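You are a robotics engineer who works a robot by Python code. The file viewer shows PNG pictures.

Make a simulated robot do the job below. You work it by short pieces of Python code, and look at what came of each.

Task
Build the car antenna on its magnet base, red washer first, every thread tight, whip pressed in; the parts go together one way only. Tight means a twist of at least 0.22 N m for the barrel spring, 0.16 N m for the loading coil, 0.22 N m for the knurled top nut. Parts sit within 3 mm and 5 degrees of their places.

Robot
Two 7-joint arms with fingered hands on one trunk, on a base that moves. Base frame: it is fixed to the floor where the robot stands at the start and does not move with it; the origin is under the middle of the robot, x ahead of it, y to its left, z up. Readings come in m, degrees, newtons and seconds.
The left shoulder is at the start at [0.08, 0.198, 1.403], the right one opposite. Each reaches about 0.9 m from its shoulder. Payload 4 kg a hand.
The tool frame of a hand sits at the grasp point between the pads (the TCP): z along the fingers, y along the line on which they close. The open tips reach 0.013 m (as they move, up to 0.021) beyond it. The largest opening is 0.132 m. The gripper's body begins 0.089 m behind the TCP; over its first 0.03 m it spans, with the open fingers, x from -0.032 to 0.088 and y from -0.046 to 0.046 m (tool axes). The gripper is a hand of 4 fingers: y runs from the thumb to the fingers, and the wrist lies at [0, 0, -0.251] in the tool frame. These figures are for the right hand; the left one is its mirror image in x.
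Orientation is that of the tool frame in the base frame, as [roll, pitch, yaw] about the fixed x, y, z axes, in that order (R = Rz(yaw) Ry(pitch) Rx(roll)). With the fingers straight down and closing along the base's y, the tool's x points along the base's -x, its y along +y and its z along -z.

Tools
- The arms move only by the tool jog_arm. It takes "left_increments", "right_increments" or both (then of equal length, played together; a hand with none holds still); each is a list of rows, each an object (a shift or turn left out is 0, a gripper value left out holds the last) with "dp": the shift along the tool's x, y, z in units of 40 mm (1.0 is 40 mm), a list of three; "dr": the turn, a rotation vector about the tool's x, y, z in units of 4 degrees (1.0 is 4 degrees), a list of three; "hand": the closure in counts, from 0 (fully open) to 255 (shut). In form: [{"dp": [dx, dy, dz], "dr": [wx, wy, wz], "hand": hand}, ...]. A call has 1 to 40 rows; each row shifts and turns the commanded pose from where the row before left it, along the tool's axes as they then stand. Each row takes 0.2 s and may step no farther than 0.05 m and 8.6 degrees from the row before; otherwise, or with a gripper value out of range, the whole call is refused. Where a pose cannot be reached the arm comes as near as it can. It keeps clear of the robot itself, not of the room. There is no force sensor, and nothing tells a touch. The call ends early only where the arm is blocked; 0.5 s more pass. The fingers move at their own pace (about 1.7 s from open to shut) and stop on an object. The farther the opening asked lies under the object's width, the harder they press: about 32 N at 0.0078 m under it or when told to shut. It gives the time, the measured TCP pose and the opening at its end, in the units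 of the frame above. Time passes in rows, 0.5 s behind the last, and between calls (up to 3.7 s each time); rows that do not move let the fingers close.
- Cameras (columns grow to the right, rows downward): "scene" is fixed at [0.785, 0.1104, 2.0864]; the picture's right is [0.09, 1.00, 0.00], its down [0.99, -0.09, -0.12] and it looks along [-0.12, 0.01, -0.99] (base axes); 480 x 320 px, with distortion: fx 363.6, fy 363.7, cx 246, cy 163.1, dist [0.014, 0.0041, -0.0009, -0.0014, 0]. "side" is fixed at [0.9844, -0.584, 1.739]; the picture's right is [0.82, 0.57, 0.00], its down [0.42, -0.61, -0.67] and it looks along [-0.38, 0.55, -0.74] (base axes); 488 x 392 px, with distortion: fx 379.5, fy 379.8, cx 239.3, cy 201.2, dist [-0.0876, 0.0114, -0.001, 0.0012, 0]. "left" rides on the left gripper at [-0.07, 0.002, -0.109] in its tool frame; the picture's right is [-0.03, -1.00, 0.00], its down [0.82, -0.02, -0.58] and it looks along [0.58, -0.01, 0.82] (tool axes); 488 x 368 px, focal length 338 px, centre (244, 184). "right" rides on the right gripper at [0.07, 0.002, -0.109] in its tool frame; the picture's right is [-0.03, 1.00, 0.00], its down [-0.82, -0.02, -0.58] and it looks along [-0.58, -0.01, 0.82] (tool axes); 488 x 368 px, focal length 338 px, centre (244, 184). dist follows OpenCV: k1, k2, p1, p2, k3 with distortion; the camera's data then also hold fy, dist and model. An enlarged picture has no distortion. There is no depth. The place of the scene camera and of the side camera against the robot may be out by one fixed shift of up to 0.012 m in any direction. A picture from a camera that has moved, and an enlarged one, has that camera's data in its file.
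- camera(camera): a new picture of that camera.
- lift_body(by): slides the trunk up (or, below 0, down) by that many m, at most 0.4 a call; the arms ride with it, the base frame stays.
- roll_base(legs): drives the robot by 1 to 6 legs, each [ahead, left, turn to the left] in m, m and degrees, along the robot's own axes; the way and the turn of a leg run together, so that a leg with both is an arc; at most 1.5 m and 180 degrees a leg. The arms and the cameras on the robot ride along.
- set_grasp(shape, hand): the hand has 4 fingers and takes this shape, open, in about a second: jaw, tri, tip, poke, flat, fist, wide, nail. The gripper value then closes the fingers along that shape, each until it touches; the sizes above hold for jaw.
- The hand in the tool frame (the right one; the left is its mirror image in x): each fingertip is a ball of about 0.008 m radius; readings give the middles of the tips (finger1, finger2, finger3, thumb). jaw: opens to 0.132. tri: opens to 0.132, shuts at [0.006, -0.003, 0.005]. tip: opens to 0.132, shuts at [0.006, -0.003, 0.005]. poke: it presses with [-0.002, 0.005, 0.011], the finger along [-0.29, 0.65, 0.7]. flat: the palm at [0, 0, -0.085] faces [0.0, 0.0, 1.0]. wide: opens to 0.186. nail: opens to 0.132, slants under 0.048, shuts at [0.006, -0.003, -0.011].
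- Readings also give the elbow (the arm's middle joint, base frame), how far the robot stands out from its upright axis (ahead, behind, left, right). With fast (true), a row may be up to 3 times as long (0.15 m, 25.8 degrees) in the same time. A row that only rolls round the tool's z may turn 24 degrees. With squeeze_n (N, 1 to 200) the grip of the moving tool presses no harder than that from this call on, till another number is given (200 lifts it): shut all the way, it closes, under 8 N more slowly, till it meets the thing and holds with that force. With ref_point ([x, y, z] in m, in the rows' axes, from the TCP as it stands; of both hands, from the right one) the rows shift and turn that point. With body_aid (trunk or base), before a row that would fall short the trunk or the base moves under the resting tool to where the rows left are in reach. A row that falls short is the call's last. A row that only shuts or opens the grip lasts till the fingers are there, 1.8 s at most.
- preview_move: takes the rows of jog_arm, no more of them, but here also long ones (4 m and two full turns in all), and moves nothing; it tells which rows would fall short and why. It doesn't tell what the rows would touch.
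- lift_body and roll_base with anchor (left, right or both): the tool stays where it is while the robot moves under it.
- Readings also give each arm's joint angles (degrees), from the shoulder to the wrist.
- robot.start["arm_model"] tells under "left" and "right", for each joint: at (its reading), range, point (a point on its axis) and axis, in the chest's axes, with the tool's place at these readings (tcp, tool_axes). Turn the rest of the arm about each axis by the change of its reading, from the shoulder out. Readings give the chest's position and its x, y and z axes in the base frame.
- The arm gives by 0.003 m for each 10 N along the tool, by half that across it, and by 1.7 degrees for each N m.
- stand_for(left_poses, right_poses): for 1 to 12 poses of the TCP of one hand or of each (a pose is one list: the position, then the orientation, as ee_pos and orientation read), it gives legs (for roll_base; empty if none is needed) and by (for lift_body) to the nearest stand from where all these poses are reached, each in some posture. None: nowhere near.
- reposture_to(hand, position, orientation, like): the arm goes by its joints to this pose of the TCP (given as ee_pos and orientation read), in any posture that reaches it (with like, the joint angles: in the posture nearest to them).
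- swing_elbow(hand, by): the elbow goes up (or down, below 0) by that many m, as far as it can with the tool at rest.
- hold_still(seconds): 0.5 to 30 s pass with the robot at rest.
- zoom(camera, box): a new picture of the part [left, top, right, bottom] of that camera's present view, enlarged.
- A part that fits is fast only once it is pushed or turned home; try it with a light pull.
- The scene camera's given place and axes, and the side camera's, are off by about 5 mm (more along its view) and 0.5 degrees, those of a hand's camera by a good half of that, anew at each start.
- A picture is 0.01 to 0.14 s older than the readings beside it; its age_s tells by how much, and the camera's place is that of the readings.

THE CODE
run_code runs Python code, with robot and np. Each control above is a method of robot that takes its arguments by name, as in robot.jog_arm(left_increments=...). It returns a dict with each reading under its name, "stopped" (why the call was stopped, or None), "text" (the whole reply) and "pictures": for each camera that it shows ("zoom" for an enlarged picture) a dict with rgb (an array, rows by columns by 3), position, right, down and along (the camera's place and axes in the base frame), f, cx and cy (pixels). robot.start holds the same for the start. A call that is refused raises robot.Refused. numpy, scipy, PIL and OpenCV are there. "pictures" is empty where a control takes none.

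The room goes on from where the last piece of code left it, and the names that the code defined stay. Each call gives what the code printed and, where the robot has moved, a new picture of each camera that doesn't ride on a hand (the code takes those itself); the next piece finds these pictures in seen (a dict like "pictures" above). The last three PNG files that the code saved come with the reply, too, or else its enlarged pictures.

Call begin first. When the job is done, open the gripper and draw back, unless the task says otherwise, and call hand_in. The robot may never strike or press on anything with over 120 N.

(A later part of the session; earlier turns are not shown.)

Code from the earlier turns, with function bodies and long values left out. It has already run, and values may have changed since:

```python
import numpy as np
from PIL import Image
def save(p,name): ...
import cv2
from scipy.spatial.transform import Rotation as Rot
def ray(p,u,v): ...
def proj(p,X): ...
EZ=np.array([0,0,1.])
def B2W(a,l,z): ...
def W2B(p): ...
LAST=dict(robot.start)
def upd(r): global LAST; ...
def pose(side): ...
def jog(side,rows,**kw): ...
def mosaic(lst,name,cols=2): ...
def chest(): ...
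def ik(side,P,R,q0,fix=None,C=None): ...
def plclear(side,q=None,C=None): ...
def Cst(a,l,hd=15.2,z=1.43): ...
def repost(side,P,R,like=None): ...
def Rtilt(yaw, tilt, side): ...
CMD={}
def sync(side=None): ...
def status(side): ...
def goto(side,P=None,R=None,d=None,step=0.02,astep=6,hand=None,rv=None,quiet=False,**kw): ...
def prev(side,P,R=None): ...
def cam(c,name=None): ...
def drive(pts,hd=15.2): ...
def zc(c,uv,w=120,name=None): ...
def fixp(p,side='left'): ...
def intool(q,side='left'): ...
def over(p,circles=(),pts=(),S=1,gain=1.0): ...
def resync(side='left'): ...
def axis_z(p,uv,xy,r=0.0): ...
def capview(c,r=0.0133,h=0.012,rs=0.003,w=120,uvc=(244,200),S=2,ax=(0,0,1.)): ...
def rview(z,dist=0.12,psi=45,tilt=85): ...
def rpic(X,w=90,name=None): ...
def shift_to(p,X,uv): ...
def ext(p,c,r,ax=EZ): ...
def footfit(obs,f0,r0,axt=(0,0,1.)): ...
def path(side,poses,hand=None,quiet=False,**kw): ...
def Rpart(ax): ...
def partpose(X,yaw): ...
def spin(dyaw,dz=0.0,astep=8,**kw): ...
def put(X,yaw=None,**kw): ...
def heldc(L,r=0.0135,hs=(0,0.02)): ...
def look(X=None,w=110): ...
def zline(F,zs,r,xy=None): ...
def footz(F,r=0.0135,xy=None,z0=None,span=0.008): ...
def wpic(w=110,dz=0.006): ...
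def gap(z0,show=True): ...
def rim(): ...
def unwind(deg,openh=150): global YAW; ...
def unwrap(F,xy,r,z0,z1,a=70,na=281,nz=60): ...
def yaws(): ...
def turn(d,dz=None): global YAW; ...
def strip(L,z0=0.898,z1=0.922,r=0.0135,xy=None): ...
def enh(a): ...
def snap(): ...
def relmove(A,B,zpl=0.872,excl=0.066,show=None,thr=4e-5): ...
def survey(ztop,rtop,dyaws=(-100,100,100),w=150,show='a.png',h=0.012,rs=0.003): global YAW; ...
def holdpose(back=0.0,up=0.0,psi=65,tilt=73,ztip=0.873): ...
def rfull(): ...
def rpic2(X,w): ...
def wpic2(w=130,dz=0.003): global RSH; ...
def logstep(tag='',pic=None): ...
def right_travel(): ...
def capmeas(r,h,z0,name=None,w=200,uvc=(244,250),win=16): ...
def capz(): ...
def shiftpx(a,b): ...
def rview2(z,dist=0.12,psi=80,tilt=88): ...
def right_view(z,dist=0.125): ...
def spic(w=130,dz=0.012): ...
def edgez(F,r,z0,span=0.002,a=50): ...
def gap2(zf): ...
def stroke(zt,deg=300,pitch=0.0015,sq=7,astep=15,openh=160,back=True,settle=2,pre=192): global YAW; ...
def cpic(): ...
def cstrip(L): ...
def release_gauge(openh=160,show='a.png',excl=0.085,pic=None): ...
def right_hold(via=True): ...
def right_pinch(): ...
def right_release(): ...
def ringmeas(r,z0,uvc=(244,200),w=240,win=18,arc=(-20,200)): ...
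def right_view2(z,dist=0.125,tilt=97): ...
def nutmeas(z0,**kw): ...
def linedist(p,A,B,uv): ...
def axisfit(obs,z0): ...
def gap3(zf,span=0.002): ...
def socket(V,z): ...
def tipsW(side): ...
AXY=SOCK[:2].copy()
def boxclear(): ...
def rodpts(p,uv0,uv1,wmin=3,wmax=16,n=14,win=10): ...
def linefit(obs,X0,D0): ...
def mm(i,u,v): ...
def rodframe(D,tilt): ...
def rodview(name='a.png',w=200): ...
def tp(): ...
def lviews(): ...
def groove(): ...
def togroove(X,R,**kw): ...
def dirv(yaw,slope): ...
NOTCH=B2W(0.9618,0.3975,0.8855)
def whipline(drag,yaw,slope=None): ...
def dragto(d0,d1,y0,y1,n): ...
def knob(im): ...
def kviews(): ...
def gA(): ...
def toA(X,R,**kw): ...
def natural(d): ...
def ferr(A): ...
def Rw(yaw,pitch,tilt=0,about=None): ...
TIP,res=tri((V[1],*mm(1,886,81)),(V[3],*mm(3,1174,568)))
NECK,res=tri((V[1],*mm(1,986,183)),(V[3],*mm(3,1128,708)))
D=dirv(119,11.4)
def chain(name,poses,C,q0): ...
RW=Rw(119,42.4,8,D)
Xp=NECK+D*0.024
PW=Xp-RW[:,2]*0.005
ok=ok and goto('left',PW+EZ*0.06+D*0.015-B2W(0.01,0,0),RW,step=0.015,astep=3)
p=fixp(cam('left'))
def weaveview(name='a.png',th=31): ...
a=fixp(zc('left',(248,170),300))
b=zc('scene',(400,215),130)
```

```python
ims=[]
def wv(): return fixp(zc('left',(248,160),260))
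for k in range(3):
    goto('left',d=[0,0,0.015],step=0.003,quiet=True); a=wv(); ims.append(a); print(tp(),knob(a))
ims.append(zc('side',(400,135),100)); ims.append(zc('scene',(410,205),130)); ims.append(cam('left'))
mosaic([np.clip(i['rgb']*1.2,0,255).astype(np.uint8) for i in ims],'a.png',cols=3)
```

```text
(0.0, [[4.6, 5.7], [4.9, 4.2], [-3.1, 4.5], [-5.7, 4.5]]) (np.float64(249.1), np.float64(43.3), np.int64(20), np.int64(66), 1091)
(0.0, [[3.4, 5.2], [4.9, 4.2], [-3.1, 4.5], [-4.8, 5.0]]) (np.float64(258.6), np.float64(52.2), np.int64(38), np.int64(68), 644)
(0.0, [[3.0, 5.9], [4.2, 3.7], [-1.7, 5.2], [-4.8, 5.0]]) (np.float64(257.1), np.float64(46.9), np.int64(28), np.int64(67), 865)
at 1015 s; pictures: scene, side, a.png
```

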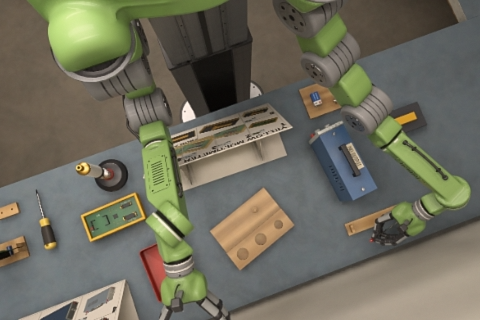

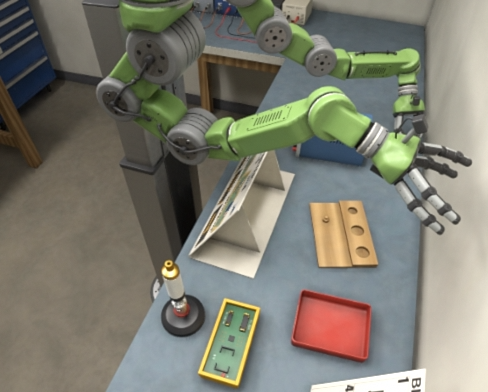

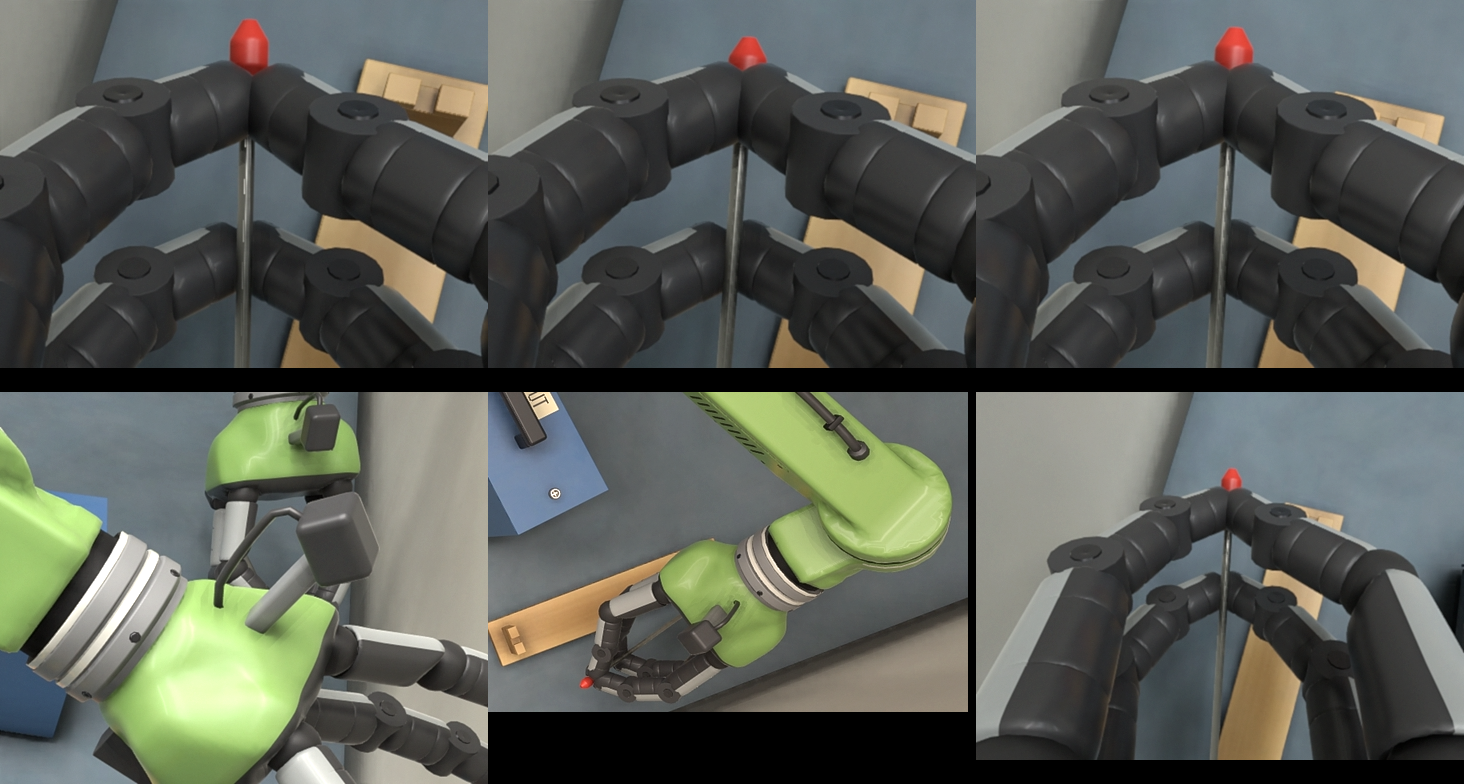

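```python
ims=[]
for k in range(2):
    goto('left',d=B2W(-0.003,0,0.02),step=0.004,quiet=True); a=wv(); ims.append(a); print(tp(),knob(a))
status('left')
ims.append(zc('side',(400,135),100)); ims.append(zc('scene',(410,205),130))
mosaic([np.clip(i['rgb']*1.2,0,255).astype(np.uint8) for i in ims],'a.png',cols=2)
```

```text
(0.0, [[3.0, 5.9], [4.4, 4.8], [-3.3, 5.7], [-4.8, 5.0]]) (np.float64(256.4), np.float64(46.6), np.int64(28), np.int64(67), 846)
(0.0, [[3.0, 5.9], [4.4, 4.8], [-3.3, 5.7], [-4.6, 4.7]]) (np.float64(257.1), np.float64(46.6), np.int64(28), np.int64(67), 854)
left t 1018.1 P [0.8893 0.505  1.0078] B [0.9906 0.2542 1.0078] ori [169.3, 42.1, 113.5] err mm [0.6 0.1 1.6] deg [-0.04 -0.11  0.12] w 0.0 q [27.8, 27.1, 22.9, 46.4, 84.1, -119.6, 30.6] plc 0.183 chest z 1.4242
at 1018 s; pictures: scene, side, a.png
```

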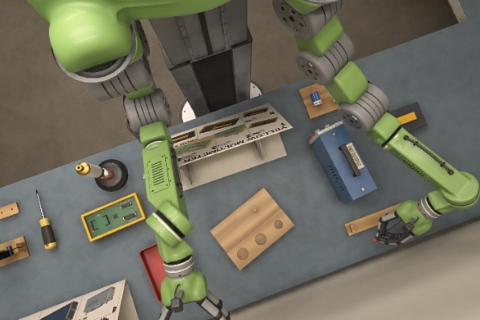

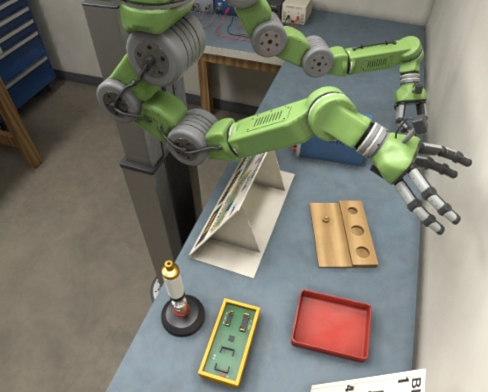

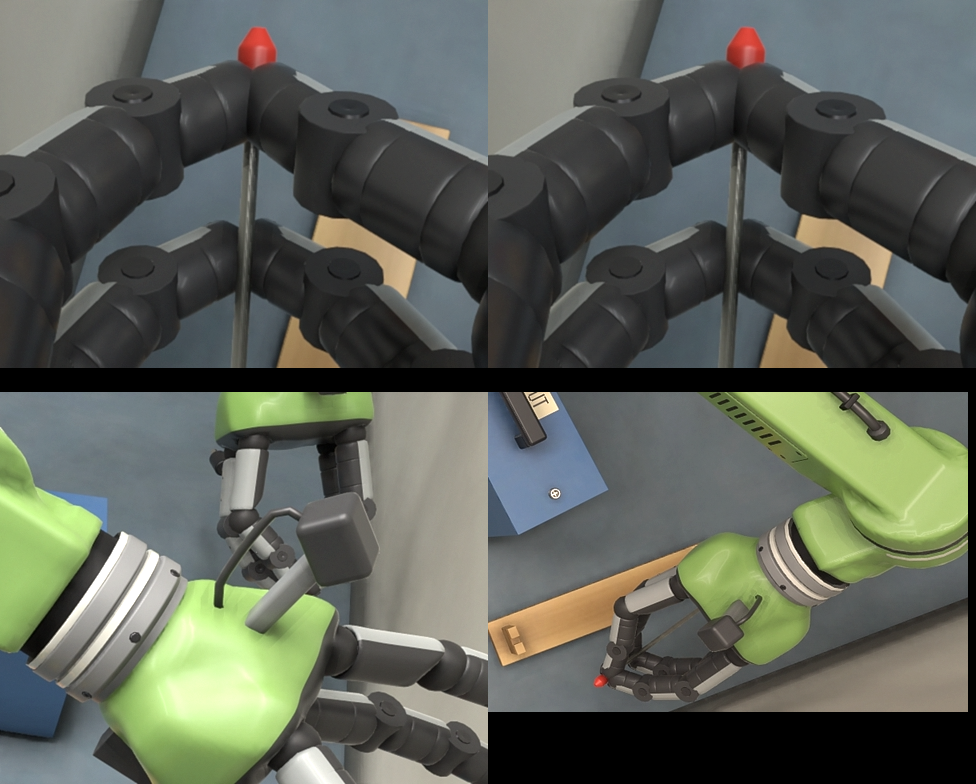

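```python
ok=goto('left',B2W(0.975,0.255,1.08),Rw(125,41),step=0.008,astep=1.5); print(knob(wv()),tp(),boxclear(),LAST['stands out'])
ok=ok and goto('left',B2W(0.965,0.24,1.17),Rw(138,39),step=0.01,astep=2); print(knob(wv()),tp(),boxclear(),LAST['stands out'])
ok=ok and goto('left',B2W(0.965,0.21,1.24),Rw(148,38),step=0.01,astep=2); a=wv(); print(knob(a),tp(),plclear('left'),LAST['stands out'])
ims=[a,zc('side',(380,70),160),zc('scene',(400,190),200)]
mosaic([np.clip(i['rgb']*1.2,0,255).astype(np.uint8) for i in ims],'a.png',cols=3)
```

```text
left t 1020.5 P [0.8734 0.5032 1.0811] B [0.9748 0.2566 1.0811] ori [180.0, 41.1, 124.9] err mm [-0.6  1.5  1.1] deg [-0.08 -0.06 -0.1 ] w 0.0 q [27.9, 23.9, 37.1, 45.5, 95.2, -137.3, 57.2] plc 0.189 chest z 1.4216
(np.float64(257.3), np.float64(46.3), np.int64(28), np.int64(67), 840) (0.0, [[3.0, 5.9], [4.4, 4.8], [-3.3, 5.7], [-4.6, 4.7]]) 0.154 [0.666, 0.275, 0.508, 0.335]
left t 1023.1 P [0.8679 0.4844 1.1718] B [0.9645 0.2399 1.1718] ori [180.0, 38.8, 137.8] err mm [-0.4 -0.2  1.8] deg [ 0.13  0.15 -0.2 ] w 0.0 q [26.0, 11.1, 58.8, 51.4, 96.7, -141.7, 80.7] plc 0.19 chest z 1.4309
(np.float64(257.8), np.float64(45.9), np.int64(28), np.int64(67), 820) (0.0, [[3.0, 5.9], [4.6, 4.5], [-3.3, 5.7], [-4.6, 4.7]]) 0.183 [0.666, 0.275, 0.472, 0.335]
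left t 1025.7 P [0.8754 0.4571 1.2411] B [0.9646 0.2116 1.2411] ori [-180.0, 38.2, 148.2] err mm [-0.8  1.4  1.1] deg [-0.11 -0.17  0.2 ] w 0.0 q [21.6, 7.7, 71.3, 53.2, 95.2, -144.3, 99.5] plc 0.19 chest z 1.4251
(np.float64(257.3), np.float64(46.1), np.int64(27), np.int64(67), 877) (0.0, [[3.0, 5.9], [4.6, 4.5], [-3.3, 5.7], [-4.6, 4.7]]) 0.18998683002159392 [0.666, 0.275, 0.425, 0.336]
at 1026 s; pictures: scene, side, a.png
```

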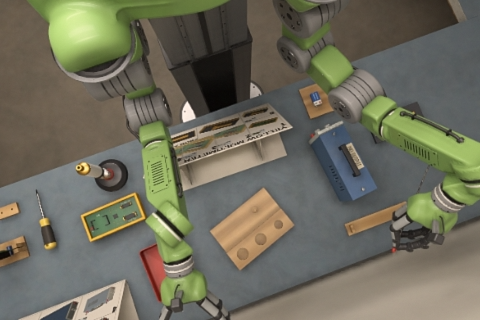

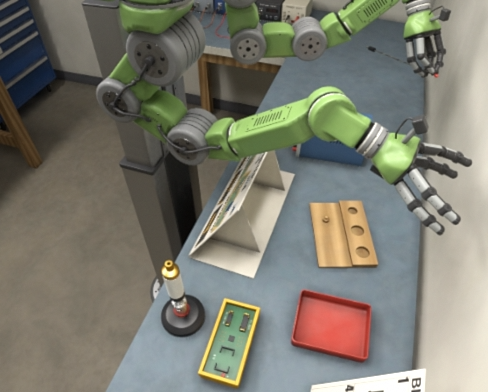

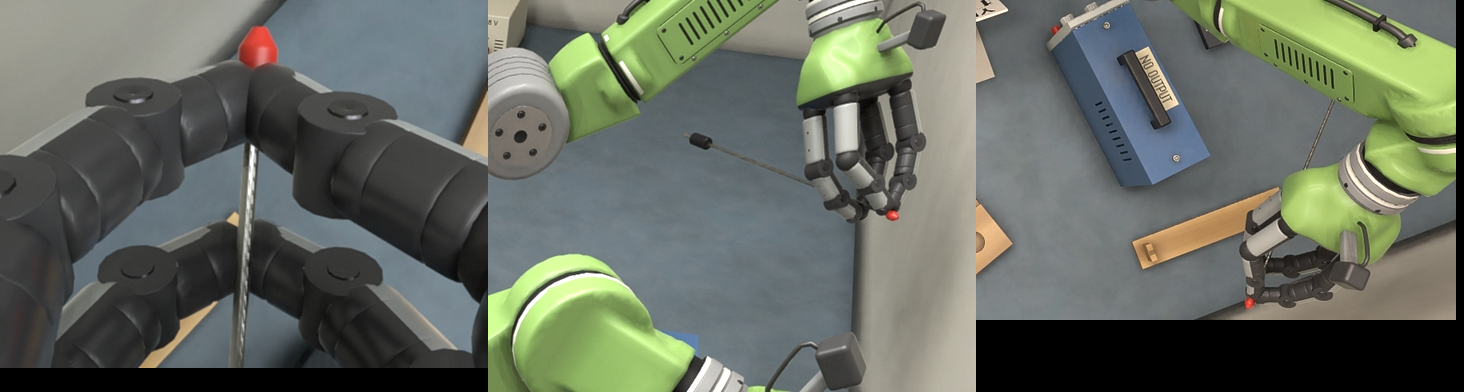

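```python
for st in [(-0.04,-0.62),(-0.09,-0.62),(-0.09,-0.66)]:
    C=Cst(*st,15.2,1.43)
    for psi in (58,70,80):
        q1,e1=ik('right',*rview2(1.075,0.125,psi,97),[5,-30,56,56,115,-79,10],C=C,fix=[(1,-25,0.003)])
        q2,e2=ik('right',*rview2(1.16,0.0,psi,90),q1,C=C,fix=[(1,-15,0.003)])
        print(st,psi,np.round(q1),round(e1,2),np.round(q2),round(e2,2))
ok=drive([(-0.06,-0.04)]); print(knob(wv()),tp())
if ok: ok=drive([(-0.08,-0.62)])
a=wv(); print(knob(a),tp()); status('left'); status('right')
save(a,'a.png')
```

```text
(-0.04, -0.62) 58 [-21. -25.  11.  99. 126. -28. -21.] 0.0 [-29. -15.  31.  89.  50. -24.  54.] 0.0
(-0.04, -0.62) 70 [ -6. -25.  26.  83. 120. -59.   2.] 0.0 [-21. -15.  38.  79.  83. -42.  33.] 0.0
(-0.04, -0.62) 80 [  1. -25.  49.  54. 125. -80.   7.] 0.0 [-16. -15.  51.  62.  98. -58.  26.] 0.0
(-0.09, -0.62) 58 [-17. -25.  27.  82. 125. -33. -18.] 0.0 [-25. -15.  48.  66.  69. -23.  34.] 0.0
(-0.09, -0.62) 70 [ -5. -25.  47.  58. 124. -61.  -3.] 0.0 [-18. -15.  61.  48.  96. -42.  17.] 0.0
(-0.09, -0.62) 80 [  1. -17.  67.  19. 130. -83.  -2.] 0.0 [-14. -10.  75.  19. 111. -59.   8.] 0.0
(-0.09, -0.66) 58 [-25. -25.  32.  76. 134. -26. -31.] 0.0 [-30. -15.  58.  52.  72. -15.  26.] 0.0
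(-0.09, -0.66) 70 [-12. -25.  50.  53. 126. -54.  -9.] 0.0 [-24. -15.  80.  19. 110. -37.  -3.] 0.0
(-0.09, -0.66) 80 [ -6. -17.  66.  19. 131. -76.  -6.] 0.0 [-19.  -6.  71.  19. 110. -54.   6.] 0.0
at [-0.066 -0.04  15.047] [-0.0498, -0.0552, 14.9] t 1029.0
(np.float64(259.1), np.float64(47.2), np.int64(28), np.int64(113), 874) (0.0, [[3.0, 5.9], [4.6, 4.5], [-3.3, 5.7], [-4.6, 4.7]])
at [-0.077 -0.617 14.976] [0.0804, -0.6158, 14.7] t 1033.1
(np.float64(257.8), np.float64(46.3), np.int64(27), np.int64(66), 883) (0.0, [[3.0, 5.9], [4.6, 4.5], [-3.3, 5.7], [-4.6, 4.7]])
left t 1033.1 P [ 0.6019 -0.2207  1.2419] B [ 0.523  -0.3708  1.2419] ori [-180.0, 38.1, 148.2] err mm [0. 0. 0.] deg [0. 0. 0.] w 0.0 q [21.6, 7.7, 71.3, 53.2, 95.2, -144.2, 99.5] plc 0.313 chest z 1.4255
right t 1033.1 P [ 0.7586 -0.6947  1.2776] B [ 0.5499 -0.8693  1.2776] ori [-179.2, -71.8, 4.5] err mm [0. 0. 0.] deg [0. 0. 0.] w 0.1314 q [2.2, -43.2, 93.7, 71.9, 6.5, -59.4, 114.5] plc 0.604 chest z 1.4255
at 1033 s; pictures: scene, side, a.png
```

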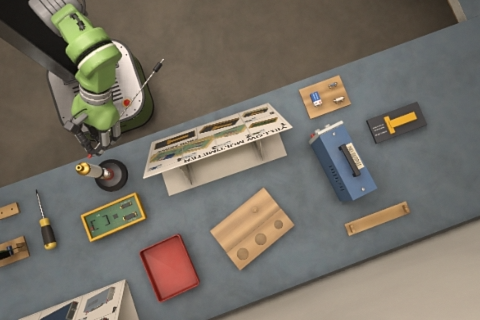

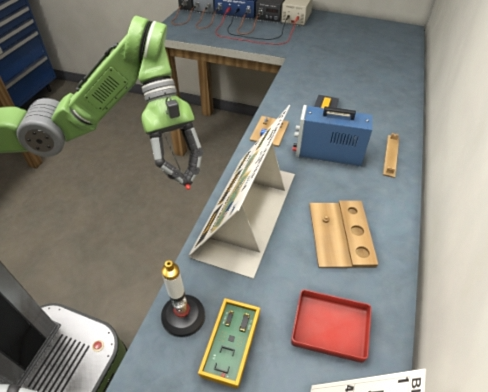

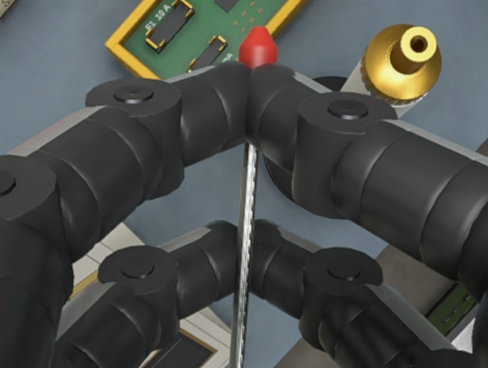

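```python
resync(); sync('right')
Pm,Rm=B2W(0.50,-0.76,1.15),Rtilt(68,82,'right')
q,e=ik('right',Pm,Rm,[15,-20,50,70,105,-80,32],[(1,-15,0.01)]); print(np.round(q),e)
repost('right',Pm,Rm,q); sync('right'); status('right'); print(knob(wv()),tp())
up=1.433-LAST['chest position'][2]
if up>0.006: upd(robot.lift_body(by=float(up),anchor='both')); sync('right')
ok=goto('right',*rview2(1.10,0.17,70,92),step=0.02,astep=5,quiet=True)
ok=ok and goto('right',*rview2(1.09,0.135,70,100),step=0.015,astep=4)
resync(); status('left')
A=zc('scene',(125,105),130); Bp=zc('side',(165,150),130)
mosaic([A['rgb'],Bp['rgb'],cam('right')['rgb']],'a.png',cols=3)
```

```text
[ 22. -15.  46.  75. 106. -93.  46.] 3.0194655400597937e-12
right t 1035.4 P [ 0.6813 -0.6022  1.1488] B [ 0.4996 -0.7598  1.1488] ori [179.7, -81.7, 68.2] err mm [0. 0. 0.] deg [0. 0. 0.] w 0.1314 q [22.2, -25.4, 69.5, 57.5, 106.2, -92.3, 41.3] plc 0.621 chest z 1.4081
(np.float64(257.8), np.float64(46.3), np.int64(27), np.int64(66), 891) (0.0, [[3.0, 5.9], [4.6, 4.5], [-3.3, 5.7], [-4.6, 4.7]])
right t 1040.0 P [ 0.5854 -0.4567  1.0914] B [ 0.4452 -0.5942  1.0914] ori [0.8, -80.0, -110.7] err mm [ 1.9 -1.   1.4] deg [-0.05 -0.13  0.09] w 0.1314 q [-3.6, -30.8, 51.7, 59.1, 127.4, -64.6, -2.5] plc 0.5 chest z 1.4244
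left t 1040.0 P [ 0.6022 -0.2192  1.2409] B [ 0.5237 -0.3694  1.2409] ori [179.9, 38.1, 148.1] err mm [1.  0.8 0.3] deg [0.01 0.   0.05] w 0.0 q [21.6, 6.3, 75.1, 49.4, 93.2, -142.1, 96.9] plc 0.313 chest z 1.4244
at 1040 s; pictures: scene, side, a.png
```

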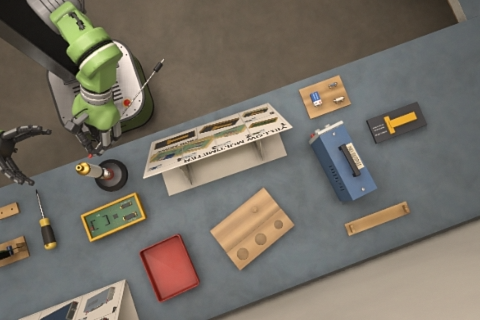

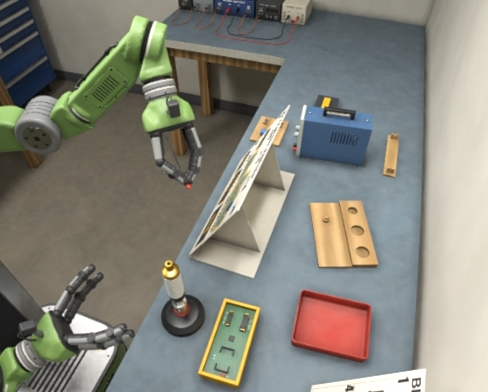

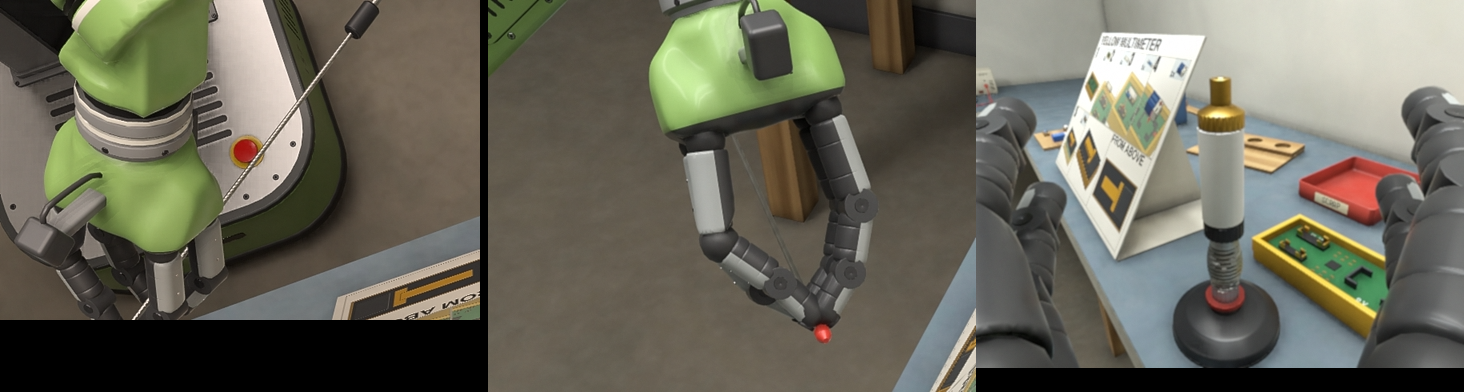

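```python
A=zc('scene',(155,70),50); save(A,'b.png')
FSH=np.array([-0.009,0.003,-0.004])
o,d=ray(seen['scene'],164,58.5); o=o+FSH
P,R=pose('left'); c=P+R@np.array([0,0,0.005])
b=np.dot(o-c,d); disc=b*b-(np.dot(o-c,o-c)-0.284**2); X=o+d*(-b+np.sqrt(disc)); X2=o+d*(-b-np.sqrt(disc))
print('cands',R.T@(X-P),R.T@(X2-P),disc)
PIN=np.array([0.284*np.cos(np.radians(25)),0.012,0.005-0.284*np.sin(np.radians(25))]); print(PIN,proj(seen['scene'],P+R@PIN-FSH))
```

```text
cands [ 0.2575  0.0106 -0.1143] [ 0.0756  0.0985 -0.2504] 0.014832330421048034
[ 0.2574  0.012  -0.115 ] [164.813   58.9014]
at 1040 s; pictures: b.png
```

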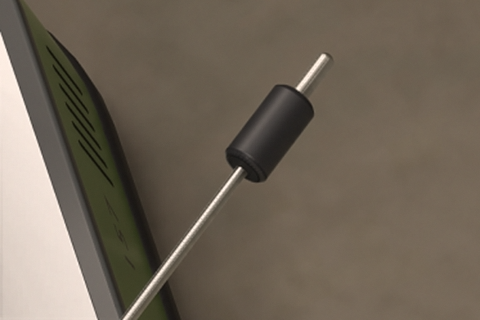

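```python
PIN=np.array([0.2575,0.0106,-0.1143]); WC=np.array([0,0,0.005])
def wpose(X,yaw,sl):
    d=(PIN-WC)/np.linalg.norm(PIN-WC); y=np.array([0,1.,0]); y-=d*np.dot(y,d); y/=np.linalg.norm(y)
    Dw=dirv(yaw,sl); Yw=np.array([np.sin(np.radians(yaw)),-np.cos(np.radians(yaw)),0])
    R=np.c_[Dw,Yw,np.cross(Dw,Yw)]@np.c_[d,y,np.cross(d,y)].T
    return X-R@PIN,R
def wstate():
    P,R=CMD['left']; d=R@(PIN-WC); d/=np.linalg.norm(d); return P+R@PIN,np.degrees(np.arctan2(d[1],d[0])),np.degrees(np.arcsin(-d[2]))
def wmove(X,yaw,sl,step=0.01,astep=2,**kw):
    X0,y0,s0=wstate(); n=int(max(1,np.ceil(np.linalg.norm(X-X0)/step),np.ceil(abs(sl-s0)/astep),np.ceil(abs(yaw-y0)/astep)))
    P0,R0=CMD['left']; Pa,Ra=wpose(X0,y0,s0); rv=Rot.from_matrix(R0@Ra.T).as_rotvec(); poses=[]
    for k in np.arange(1,n+1)/n:
        Xk=X0+(X-X0)*k; _,Rk=wpose(Xk,y0+(yaw-y0)*k,s0+(sl-s0)*k); Rk=Rot.from_rotvec(rv*(1-k)).as_matrix()@Rk; poses.append((Xk-Rk@PIN,Rk))
    return path('left',poses,**kw)
print(wstate())
YW=152
S=np.array([AXY[0],AXY[1],1.1036])
ok=wmove(S+dirv(YW,0)*0.10+EZ*0.06,YW,32,step=0.012,astep=1.2); print(knob(wv()),tp(),plclear('left'))
ok=ok and wmove(S+dirv(YW,0)*0.01+EZ*0.035,YW,50,step=0.008,astep=1.5); a=wv(); print(knob(a),tp(),plclear('left'))
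mosaic([a['rgb'],cam('right')['rgb'],zc('side',proj(cam('side'),S-FSH+EZ*0.02),82)['rgb']],'a.png',cols=3)
```

```text
(array([ 0.3749, -0.0666,  1.1716]), np.float64(145.89605060257512), np.float64(13.237467197964426))
left t 1045.1 P [ 0.7518 -0.3942  1.3176] B [ 0.6221 -0.5775  1.3176] ori [-177.7, 56.8, 155.8] err mm [ 1.5 -1.1  0.8] deg [-0.1   0.07  0.06] w 0.0 q [-1.8, 17.3, 62.7, 54.9, 65.5, -104.2, 97.0] plc 0.346 chest z 1.4194
(np.float64(255.2), np.float64(46.9), np.int64(27), np.int64(101), 879) (0.0, [[3.0, 5.9], [4.6, 4.5], [-3.3, 5.7], [-4.6, 4.7]]) 0.3463398210758082
left t 1047.9 P [ 0.778  -0.4072  1.3594] B [ 0.644  -0.5969  1.3594] ori [-173.3, 74.8, 159.8] err mm [0.3 0.5 1.9] deg [-0.13 -0.   -0.04] w 0.0 q [-1.7, 14.8, 56.3, 61.9, 65.5, -81.3, 84.3] plc 0.34 chest z 1.4261
(np.float64(252.3), np.float64(65.7), np.int64(64), np.int64(68), 30) (0.0, [[4.0, 6.2], [4.0, 4.3], [-4.5, 5.3], [-4.6, 4.7]]) 0.34009519335556443
at 1048 s; pictures: scene, side, a.png
```

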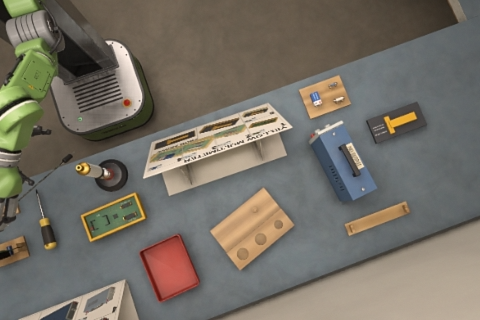

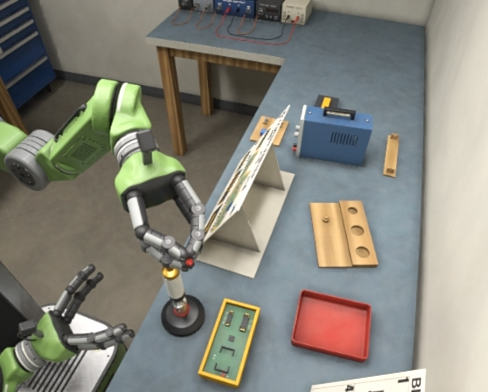

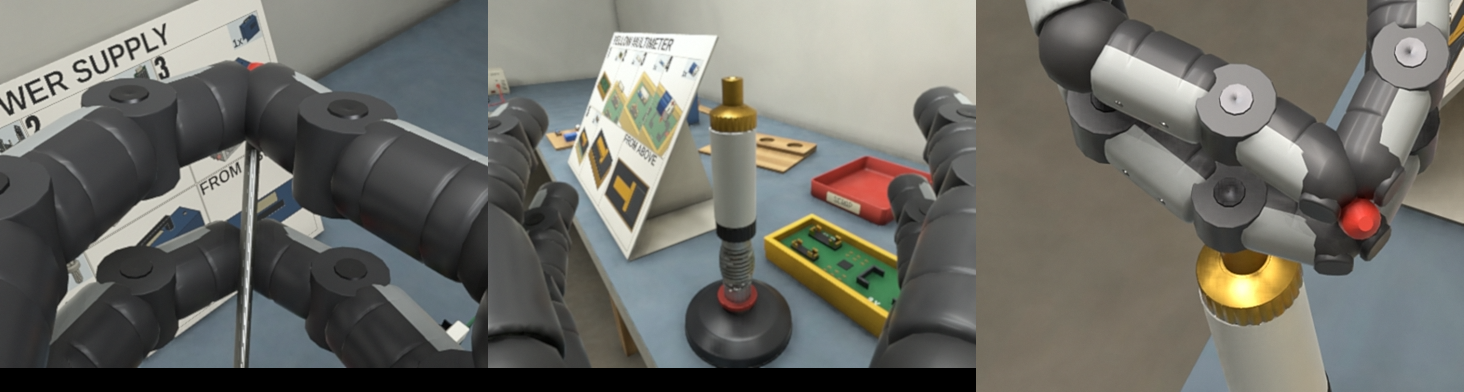

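```python
s=cam('side'); a=zc('side',(190,262),30); b=zc('left',(250,105),60); c=zc('scene',(62,163),50)
mosaic([a['rgb'],b['rgb'],c['rgb']],'a.png',cols=3); print(LAST['time_s'])
```

```text
1047.9
at 1048 s; pictures: a.png
```

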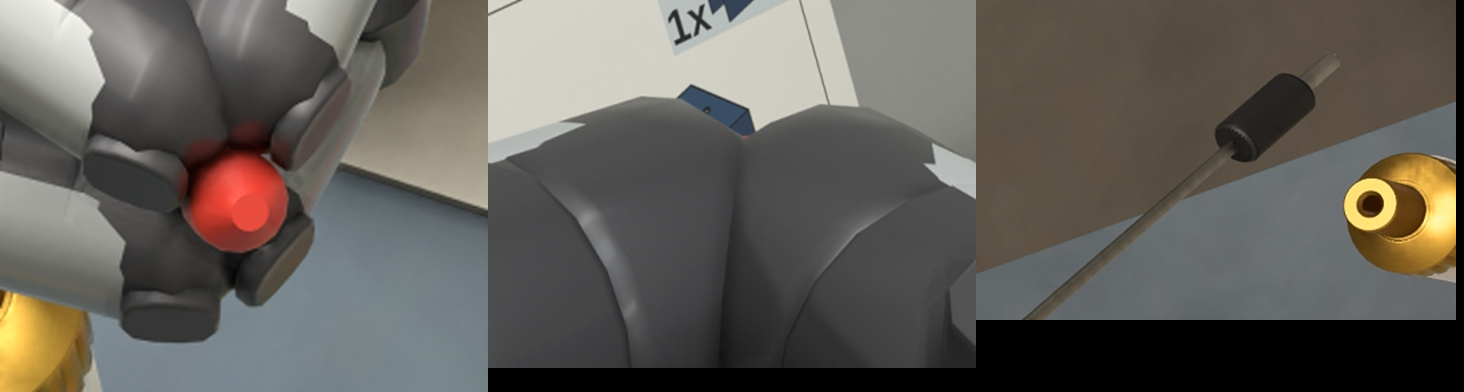

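```python
Pc,Rc=CMD['left']
ok=goto('left',Pc-EZ*0.03+dirv(YW,0)*0.03,wpose(S,YW,8)[1],step=0.02,astep=5)
a=wv(); print(knob(a),tp(),LAST['time_s'])
s=cam('side'); sc=cam('scene'); P,R=pose('left')
b=zc('side',proj(s,P-FSH),50); c=zc('scene',proj(sc,P+R@PIN-FSH),70)
mosaic([a['rgb'],b['rgb'],c['rgb']],'a.png',cols=3)
```

```text
left t 1050.2 P [ 0.7517 -0.3936  1.3294] B [ 0.6222 -0.5769  1.3294] ori [-179.8, 33.0, 154.0] err mm [0.5 0.  1.9] deg [ 0.05 -0.19 -0.23] w 0.0 q [-7.3, 40.6, 61.5, 28.7, 63.4, -127.4, 109.9] plc 0.403 chest z 1.425
(np.float64(51.9), np.float64(188.4), np.int64(123), np.int64(357), 228) (0.0, [[4.0, 6.2], [4.0, 4.3], [-2.9, 5.8], [-4.6, 4.7]]) 1050.2
at 1050 s; pictures: scene, side, a.png
```

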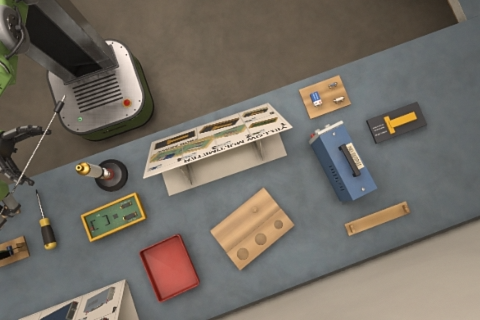

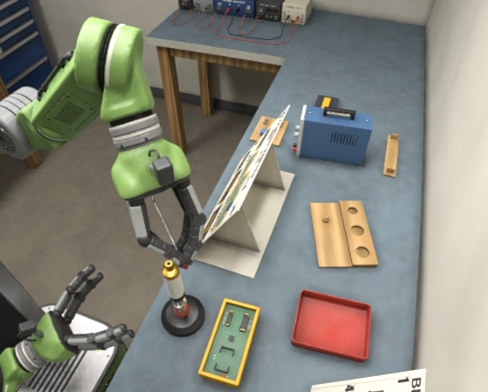

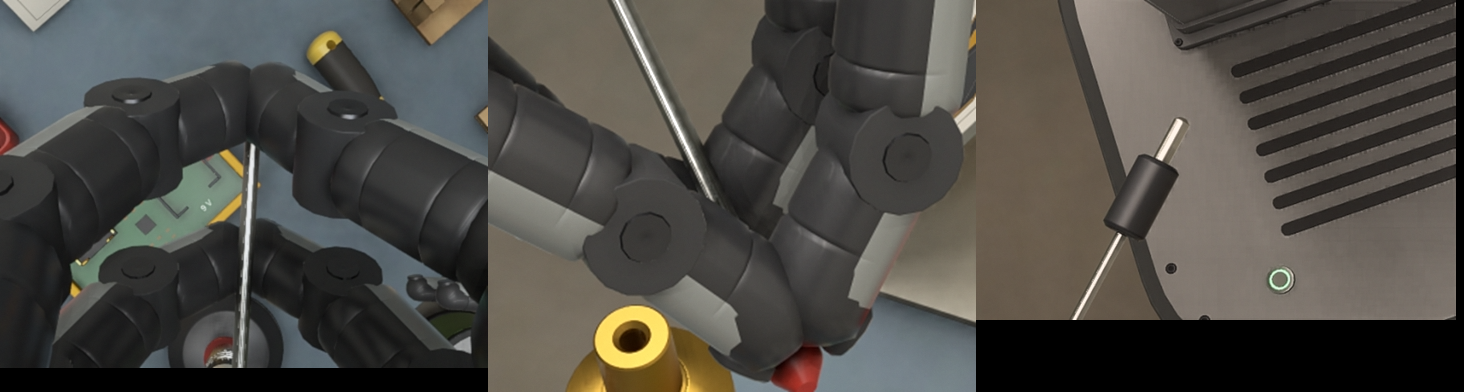

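```python
def rlook(X,psi,dist=0.13,tilt=100,dz=-0.01): 
    return X-dirv(psi,0)*dist+EZ*dz,Rtilt(psi,tilt,'right')
Pl,Rl=pose('left'); Pr,Rr=rlook(Pl,68,0.15,100,-0.03)
q,e=ik('right',Pr,Rr,LAST['right_joint angles']); print(np.round(q),e,W2B(Pr))
sync('right'); prev('right',Pr,Rr)
```

```text
[ 12. -16.  60.  70. 110. -74.  42.] 6.985064907610669e-06 [ 0.5315 -0.6964  1.2994]
every row is in reach
right fingertips at the last pose, as now bent (base frame): [[0.764, -0.559, 1.319], [0.765, -0.553, 1.284], [0.629, -0.498, 1.284], [0.626, -0.504, 1.319]]
at 1050 s; pictures: scene, side
```

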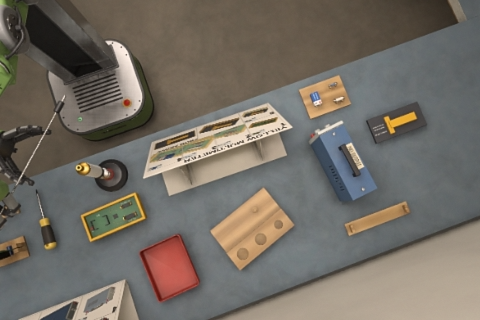

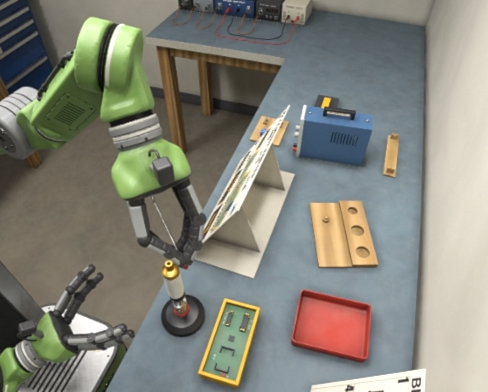

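```python
goto('right',Pr,Rr,step=0.025); resync()
Pl,Rl=pose('left'); p=cam('right'); a=zc('right',proj(p,Pl+Rl@np.array([-0.008,0,0.008])),110)
mosaic([p['rgb'],cv2.resize(np.clip(a['rgb']*1.4,0,255).astype(np.uint8),None,fx=2,fy=2,interpolation=cv2.INTER_CUBIC)],'a.png'); print(tp())
```

```text
right t 1053.2 P [ 0.696  -0.5344  1.3008] B [ 0.5315 -0.6982  1.3008] ori [0.3, -80.0, -112.1] err mm [ 0.5 -1.7  1.4] deg [-0.02 -0.05  0.2 ] w 0.1314 q [11.8, -21.7, 71.5, 60.0, 112.3, -74.5, 37.9] plc 0.568 chest z 1.425
(0.0, [[4.0, 6.2], [4.0, 4.3], [-2.9, 5.8], [-4.6, 4.7]])
at 1053 s; pictures: scene, side, a.png
```

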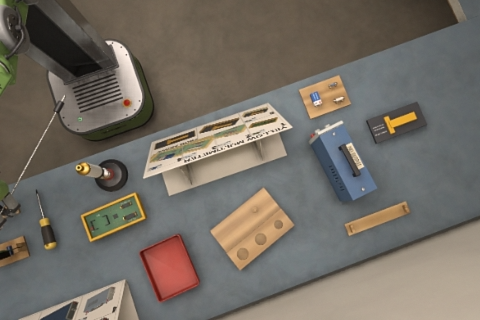

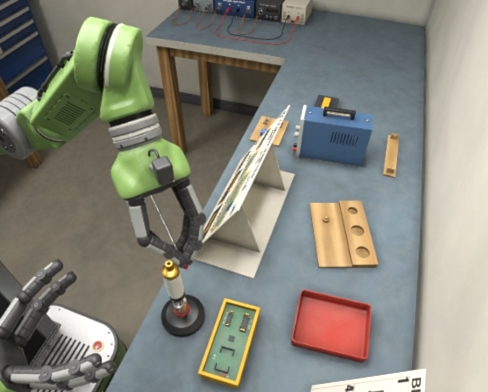

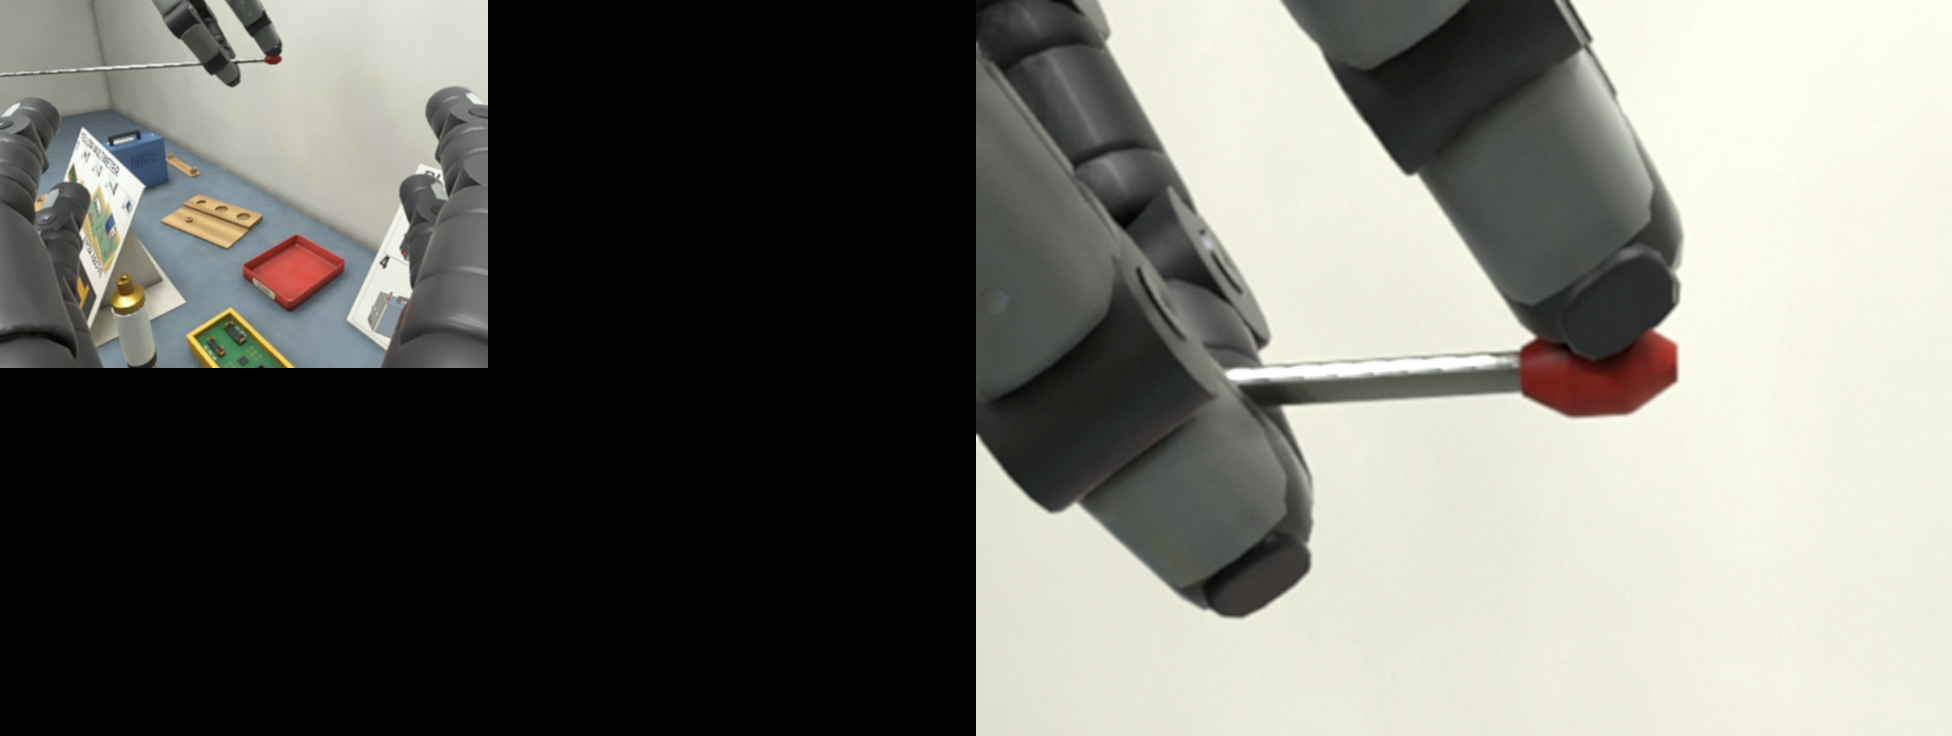

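```python
def kside():
    Pl,Rl=pose('left'); p=cam('right'); a=zc('right',proj(p,Pl+Rl@np.array([-0.008,0,0.008])),90); a['left']=(Pl,Rl); return a
K=[kside()]; t0=LAST['time_s']
Pc,Rc=CMD['left']; Rup=Rot.from_rotvec(np.radians(12)*Rc[:,1]).as_matrix()@Rc
print('pitch',np.degrees(np.arcsin(-Rc[2,0])),np.degrees(np.arcsin(-Rup[2,0])))
goto('left',None,Rup,astep=2.5,quiet=True); K.append(kside()); print(knob(wv()))
for k in range(2):
    if knob(fixp(zc('left',(250,75),60))) is not None: break
    upd(robot.hold_still(seconds=1.5)); K.append(kside())
goto('left',None,Rc,astep=2.5,quiet=True); K.append(kside()); print(knob(wv()),tp(),LAST['time_s']-t0)
mosaic([np.clip(k['rgb']*1.3,0,255).astype(np.uint8) for k in K],'a.png',cols=3)
```

```text
pitch 33.131431916897185 21.13144873906816
None
(np.float64(47.2), np.float64(182.6), np.int64(120), np.int64(356), 258) (0.0, [[4.0, 6.2], [4.0, 4.3], [-2.9, 5.8], [-4.4, 5.0]]) 6.0
at 1059 s; pictures: scene, side, a.png
```

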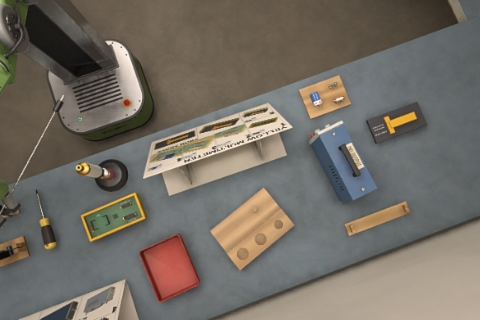

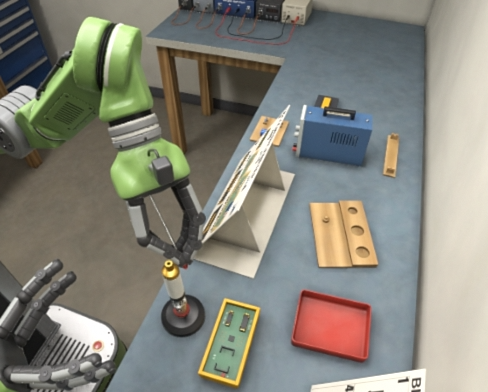

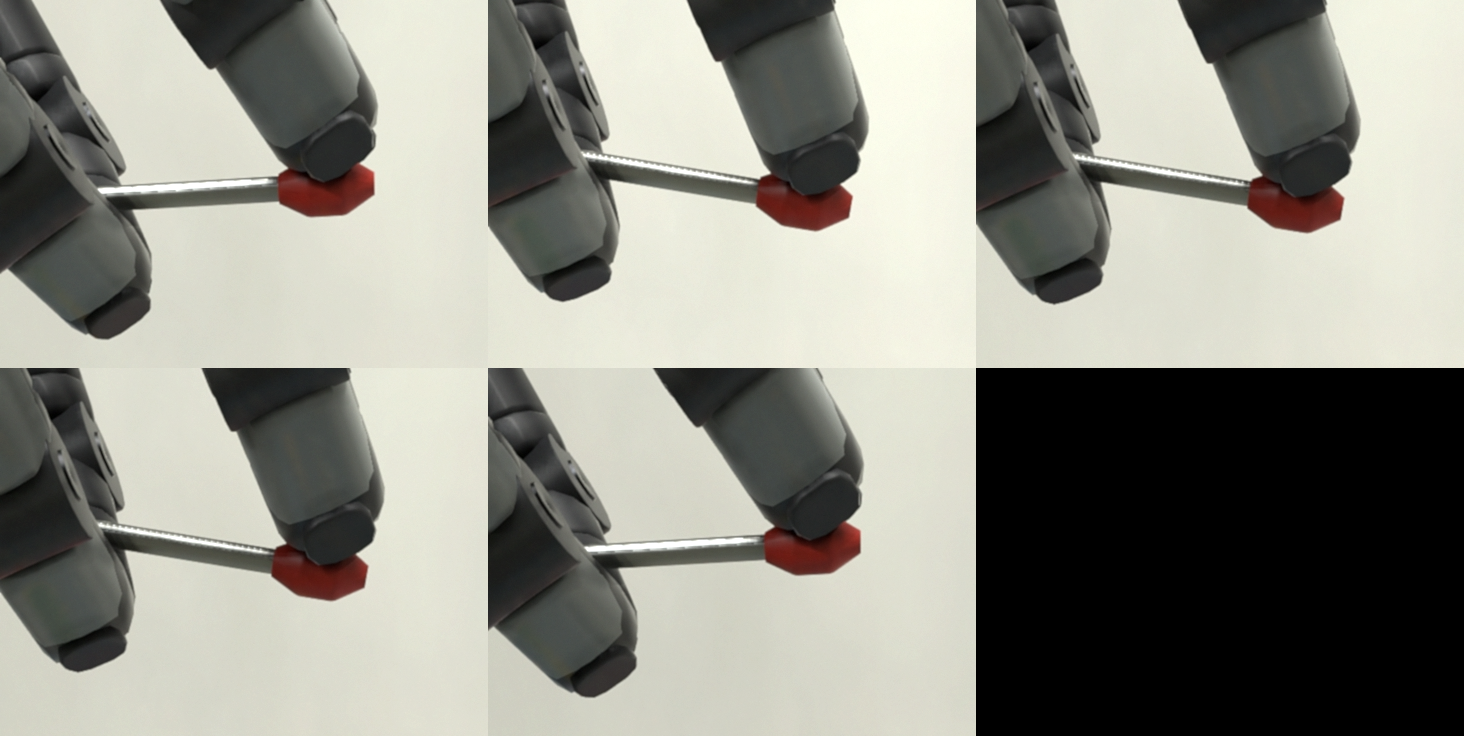

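```python
ok=goto('right',*rview2(1.095,0.135,74,100),step=0.025); resync()
sc=cam('scene'); P,R=pose('left'); c=zc('scene',(60,103),40); save(c,'a.png')
for yw in (130,138,146):
    PIN=WC+0.2915*np.array([np.cos(np.radians(31)),0.02,-np.sin(np.radians(31))])
    chain(f'yaw {yw}',[wpose(S+EZ*h,yw,sl) for sl,h in [(6,0.03),(8,0.005),(25,0),(50,0),(70,0),(90,0.0)]],chest(),LAST['left_joint angles'])
```

```text
right t 1061.7 P [ 0.5921 -0.4583  1.098 ] B [ 0.4512 -0.5975  1.098 ] ori [-0.4, -79.7, -105.8] err mm [-0.3  0.3  3. ] deg [ 0.31 -0.01 -0.19] w 0.1314 q [-1.2, -25.8, 49.0, 57.4, 127.3, -71.5, 2.8] plc 0.499 chest z 1.4294
yaw 130
   [ 0.642 -0.743  1.168] [-18.  51.  43.   2.  52. -84.  65.] 0.0 elbow [ 0.28 -0.51  1.37] wrist [ 0.58 -0.61  1.37] plc 0.37
   [ 0.641 -0.742  1.153] [-17.  48.  45.   2.  53. -81.  62.] 0.0 elbow [ 0.28 -0.51  1.36] wrist [ 0.57 -0.6   1.35] plc 0.35
   [ 0.63  -0.719  1.23 ] [-12.  32.  40.  44.  70. -93.  72.] 0.0 elbow [ 0.26 -0.47  1.27] wrist [ 0.54 -0.53  1.37] plc 0.32
   [ 0.598 -0.648  1.328] [ -0.  22.  35.  70.  93. -90.  69.] 0.0 elbow [ 0.23 -0.42  1.21] wrist [ 0.49 -0.42  1.37] plc 0.29
   [ 0.561 -0.569  1.377] [  9.  15.  32.  79. 114. -84.  60.] 0.0 elbow [ 0.19 -0.39  1.18] wrist [ 0.46 -0.35  1.33] plc 0.26
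   [ 0.52  -0.479  1.393] [ 18.   9.  29.  80. 139. -83.  46.] 0.0 elbow [ 0.15 -0.37  1.15] wrist [ 0.43 -0.28  1.26] plc 0.24
yaw 138
   [ 0.677 -0.724  1.168] [-17.  58.  34.   2.  47. -78.  68.] 0.0 elbow [ 0.3  -0.51  1.38] wrist [ 0.59 -0.6   1.37] plc 0.36
   [ 0.676 -0.723  1.153] [-16.  54.  37.   2.  48. -75.  66.] 0.0 elbow [ 0.29 -0.5   1.37] wrist [ 0.59 -0.59  1.35] plc 0.34
   [ 0.662 -0.701  1.23 ] [-11.  36.  30.  51.  64. -89.  76.] 0.0 elbow [ 0.27 -0.47  1.26] wrist [ 0.55 -0.53  1.37] plc 0.31
   [ 0.62  -0.636  1.328] [ -1.  25.  25.  80.  84. -84.  73.] 0.0 elbow [ 0.23 -0.42  1.2 ] wrist [ 0.48 -0.43  1.37] plc 0.29
   [ 0.573 -0.562  1.377] [  8.  17.  21.  92. 103. -75.  62.] 0.0 elbow [ 0.18 -0.39  1.16] wrist [ 0.44 -0.36  1.33] plc 0.27
   [ 0.519 -0.479  1.393] [ 17.  10.  17.  95. 130. -72.  44.] 0.0 elbow [ 0.13 -0.38  1.13] wrist [ 0.4  -0.3   1.26] plc 0.25
yaw 146
   [ 0.709 -0.7    1.168] [-15.  65.  23.   6.  42. -74.  73.] 0.0 elbow [ 0.31 -0.5   1.39] wrist [ 0.61 -0.59  1.37] plc 0.35
   [ 0.708 -0.699  1.153] [-15.  61.  28.   2.  43. -69.  70.] 0.0 elbow [ 0.31 -0.5   1.38] wrist [ 0.6  -0.58  1.35] plc 0.34
   [ 0.691 -0.679  1.23 ] [-11.  41.  20.  58.  57. -86.  81.] 0.0 elbow [ 0.27 -0.47  1.25] wrist [ 0.55 -0.52  1.37] plc 0.31
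   [ 0.641 -0.621  1.328] [ -2.  30.  14.  89.  74. -79.  78.] 0.0 elbow [ 0.23 -0.43  1.19] wrist [ 0.48 -0.43  1.37] plc 0.29
   [ 0.583 -0.554  1.377] [  7.  21.   9. 104.  92. -68.  65.] 0.0 elbow [ 0.18 -0.4   1.14] wrist [ 0.42 -0.37  1.33] plc 0.28
   [ 0.519 -0.479  1.393] [ 15.  12.   5. 109. 121. -61.  41.] 0.0 elbow [ 0.12 -0.39  1.11] wrist [ 0.38 -0.32  1.26] plc 0.27
at 1062 s; pictures: scene, side, a.png
```

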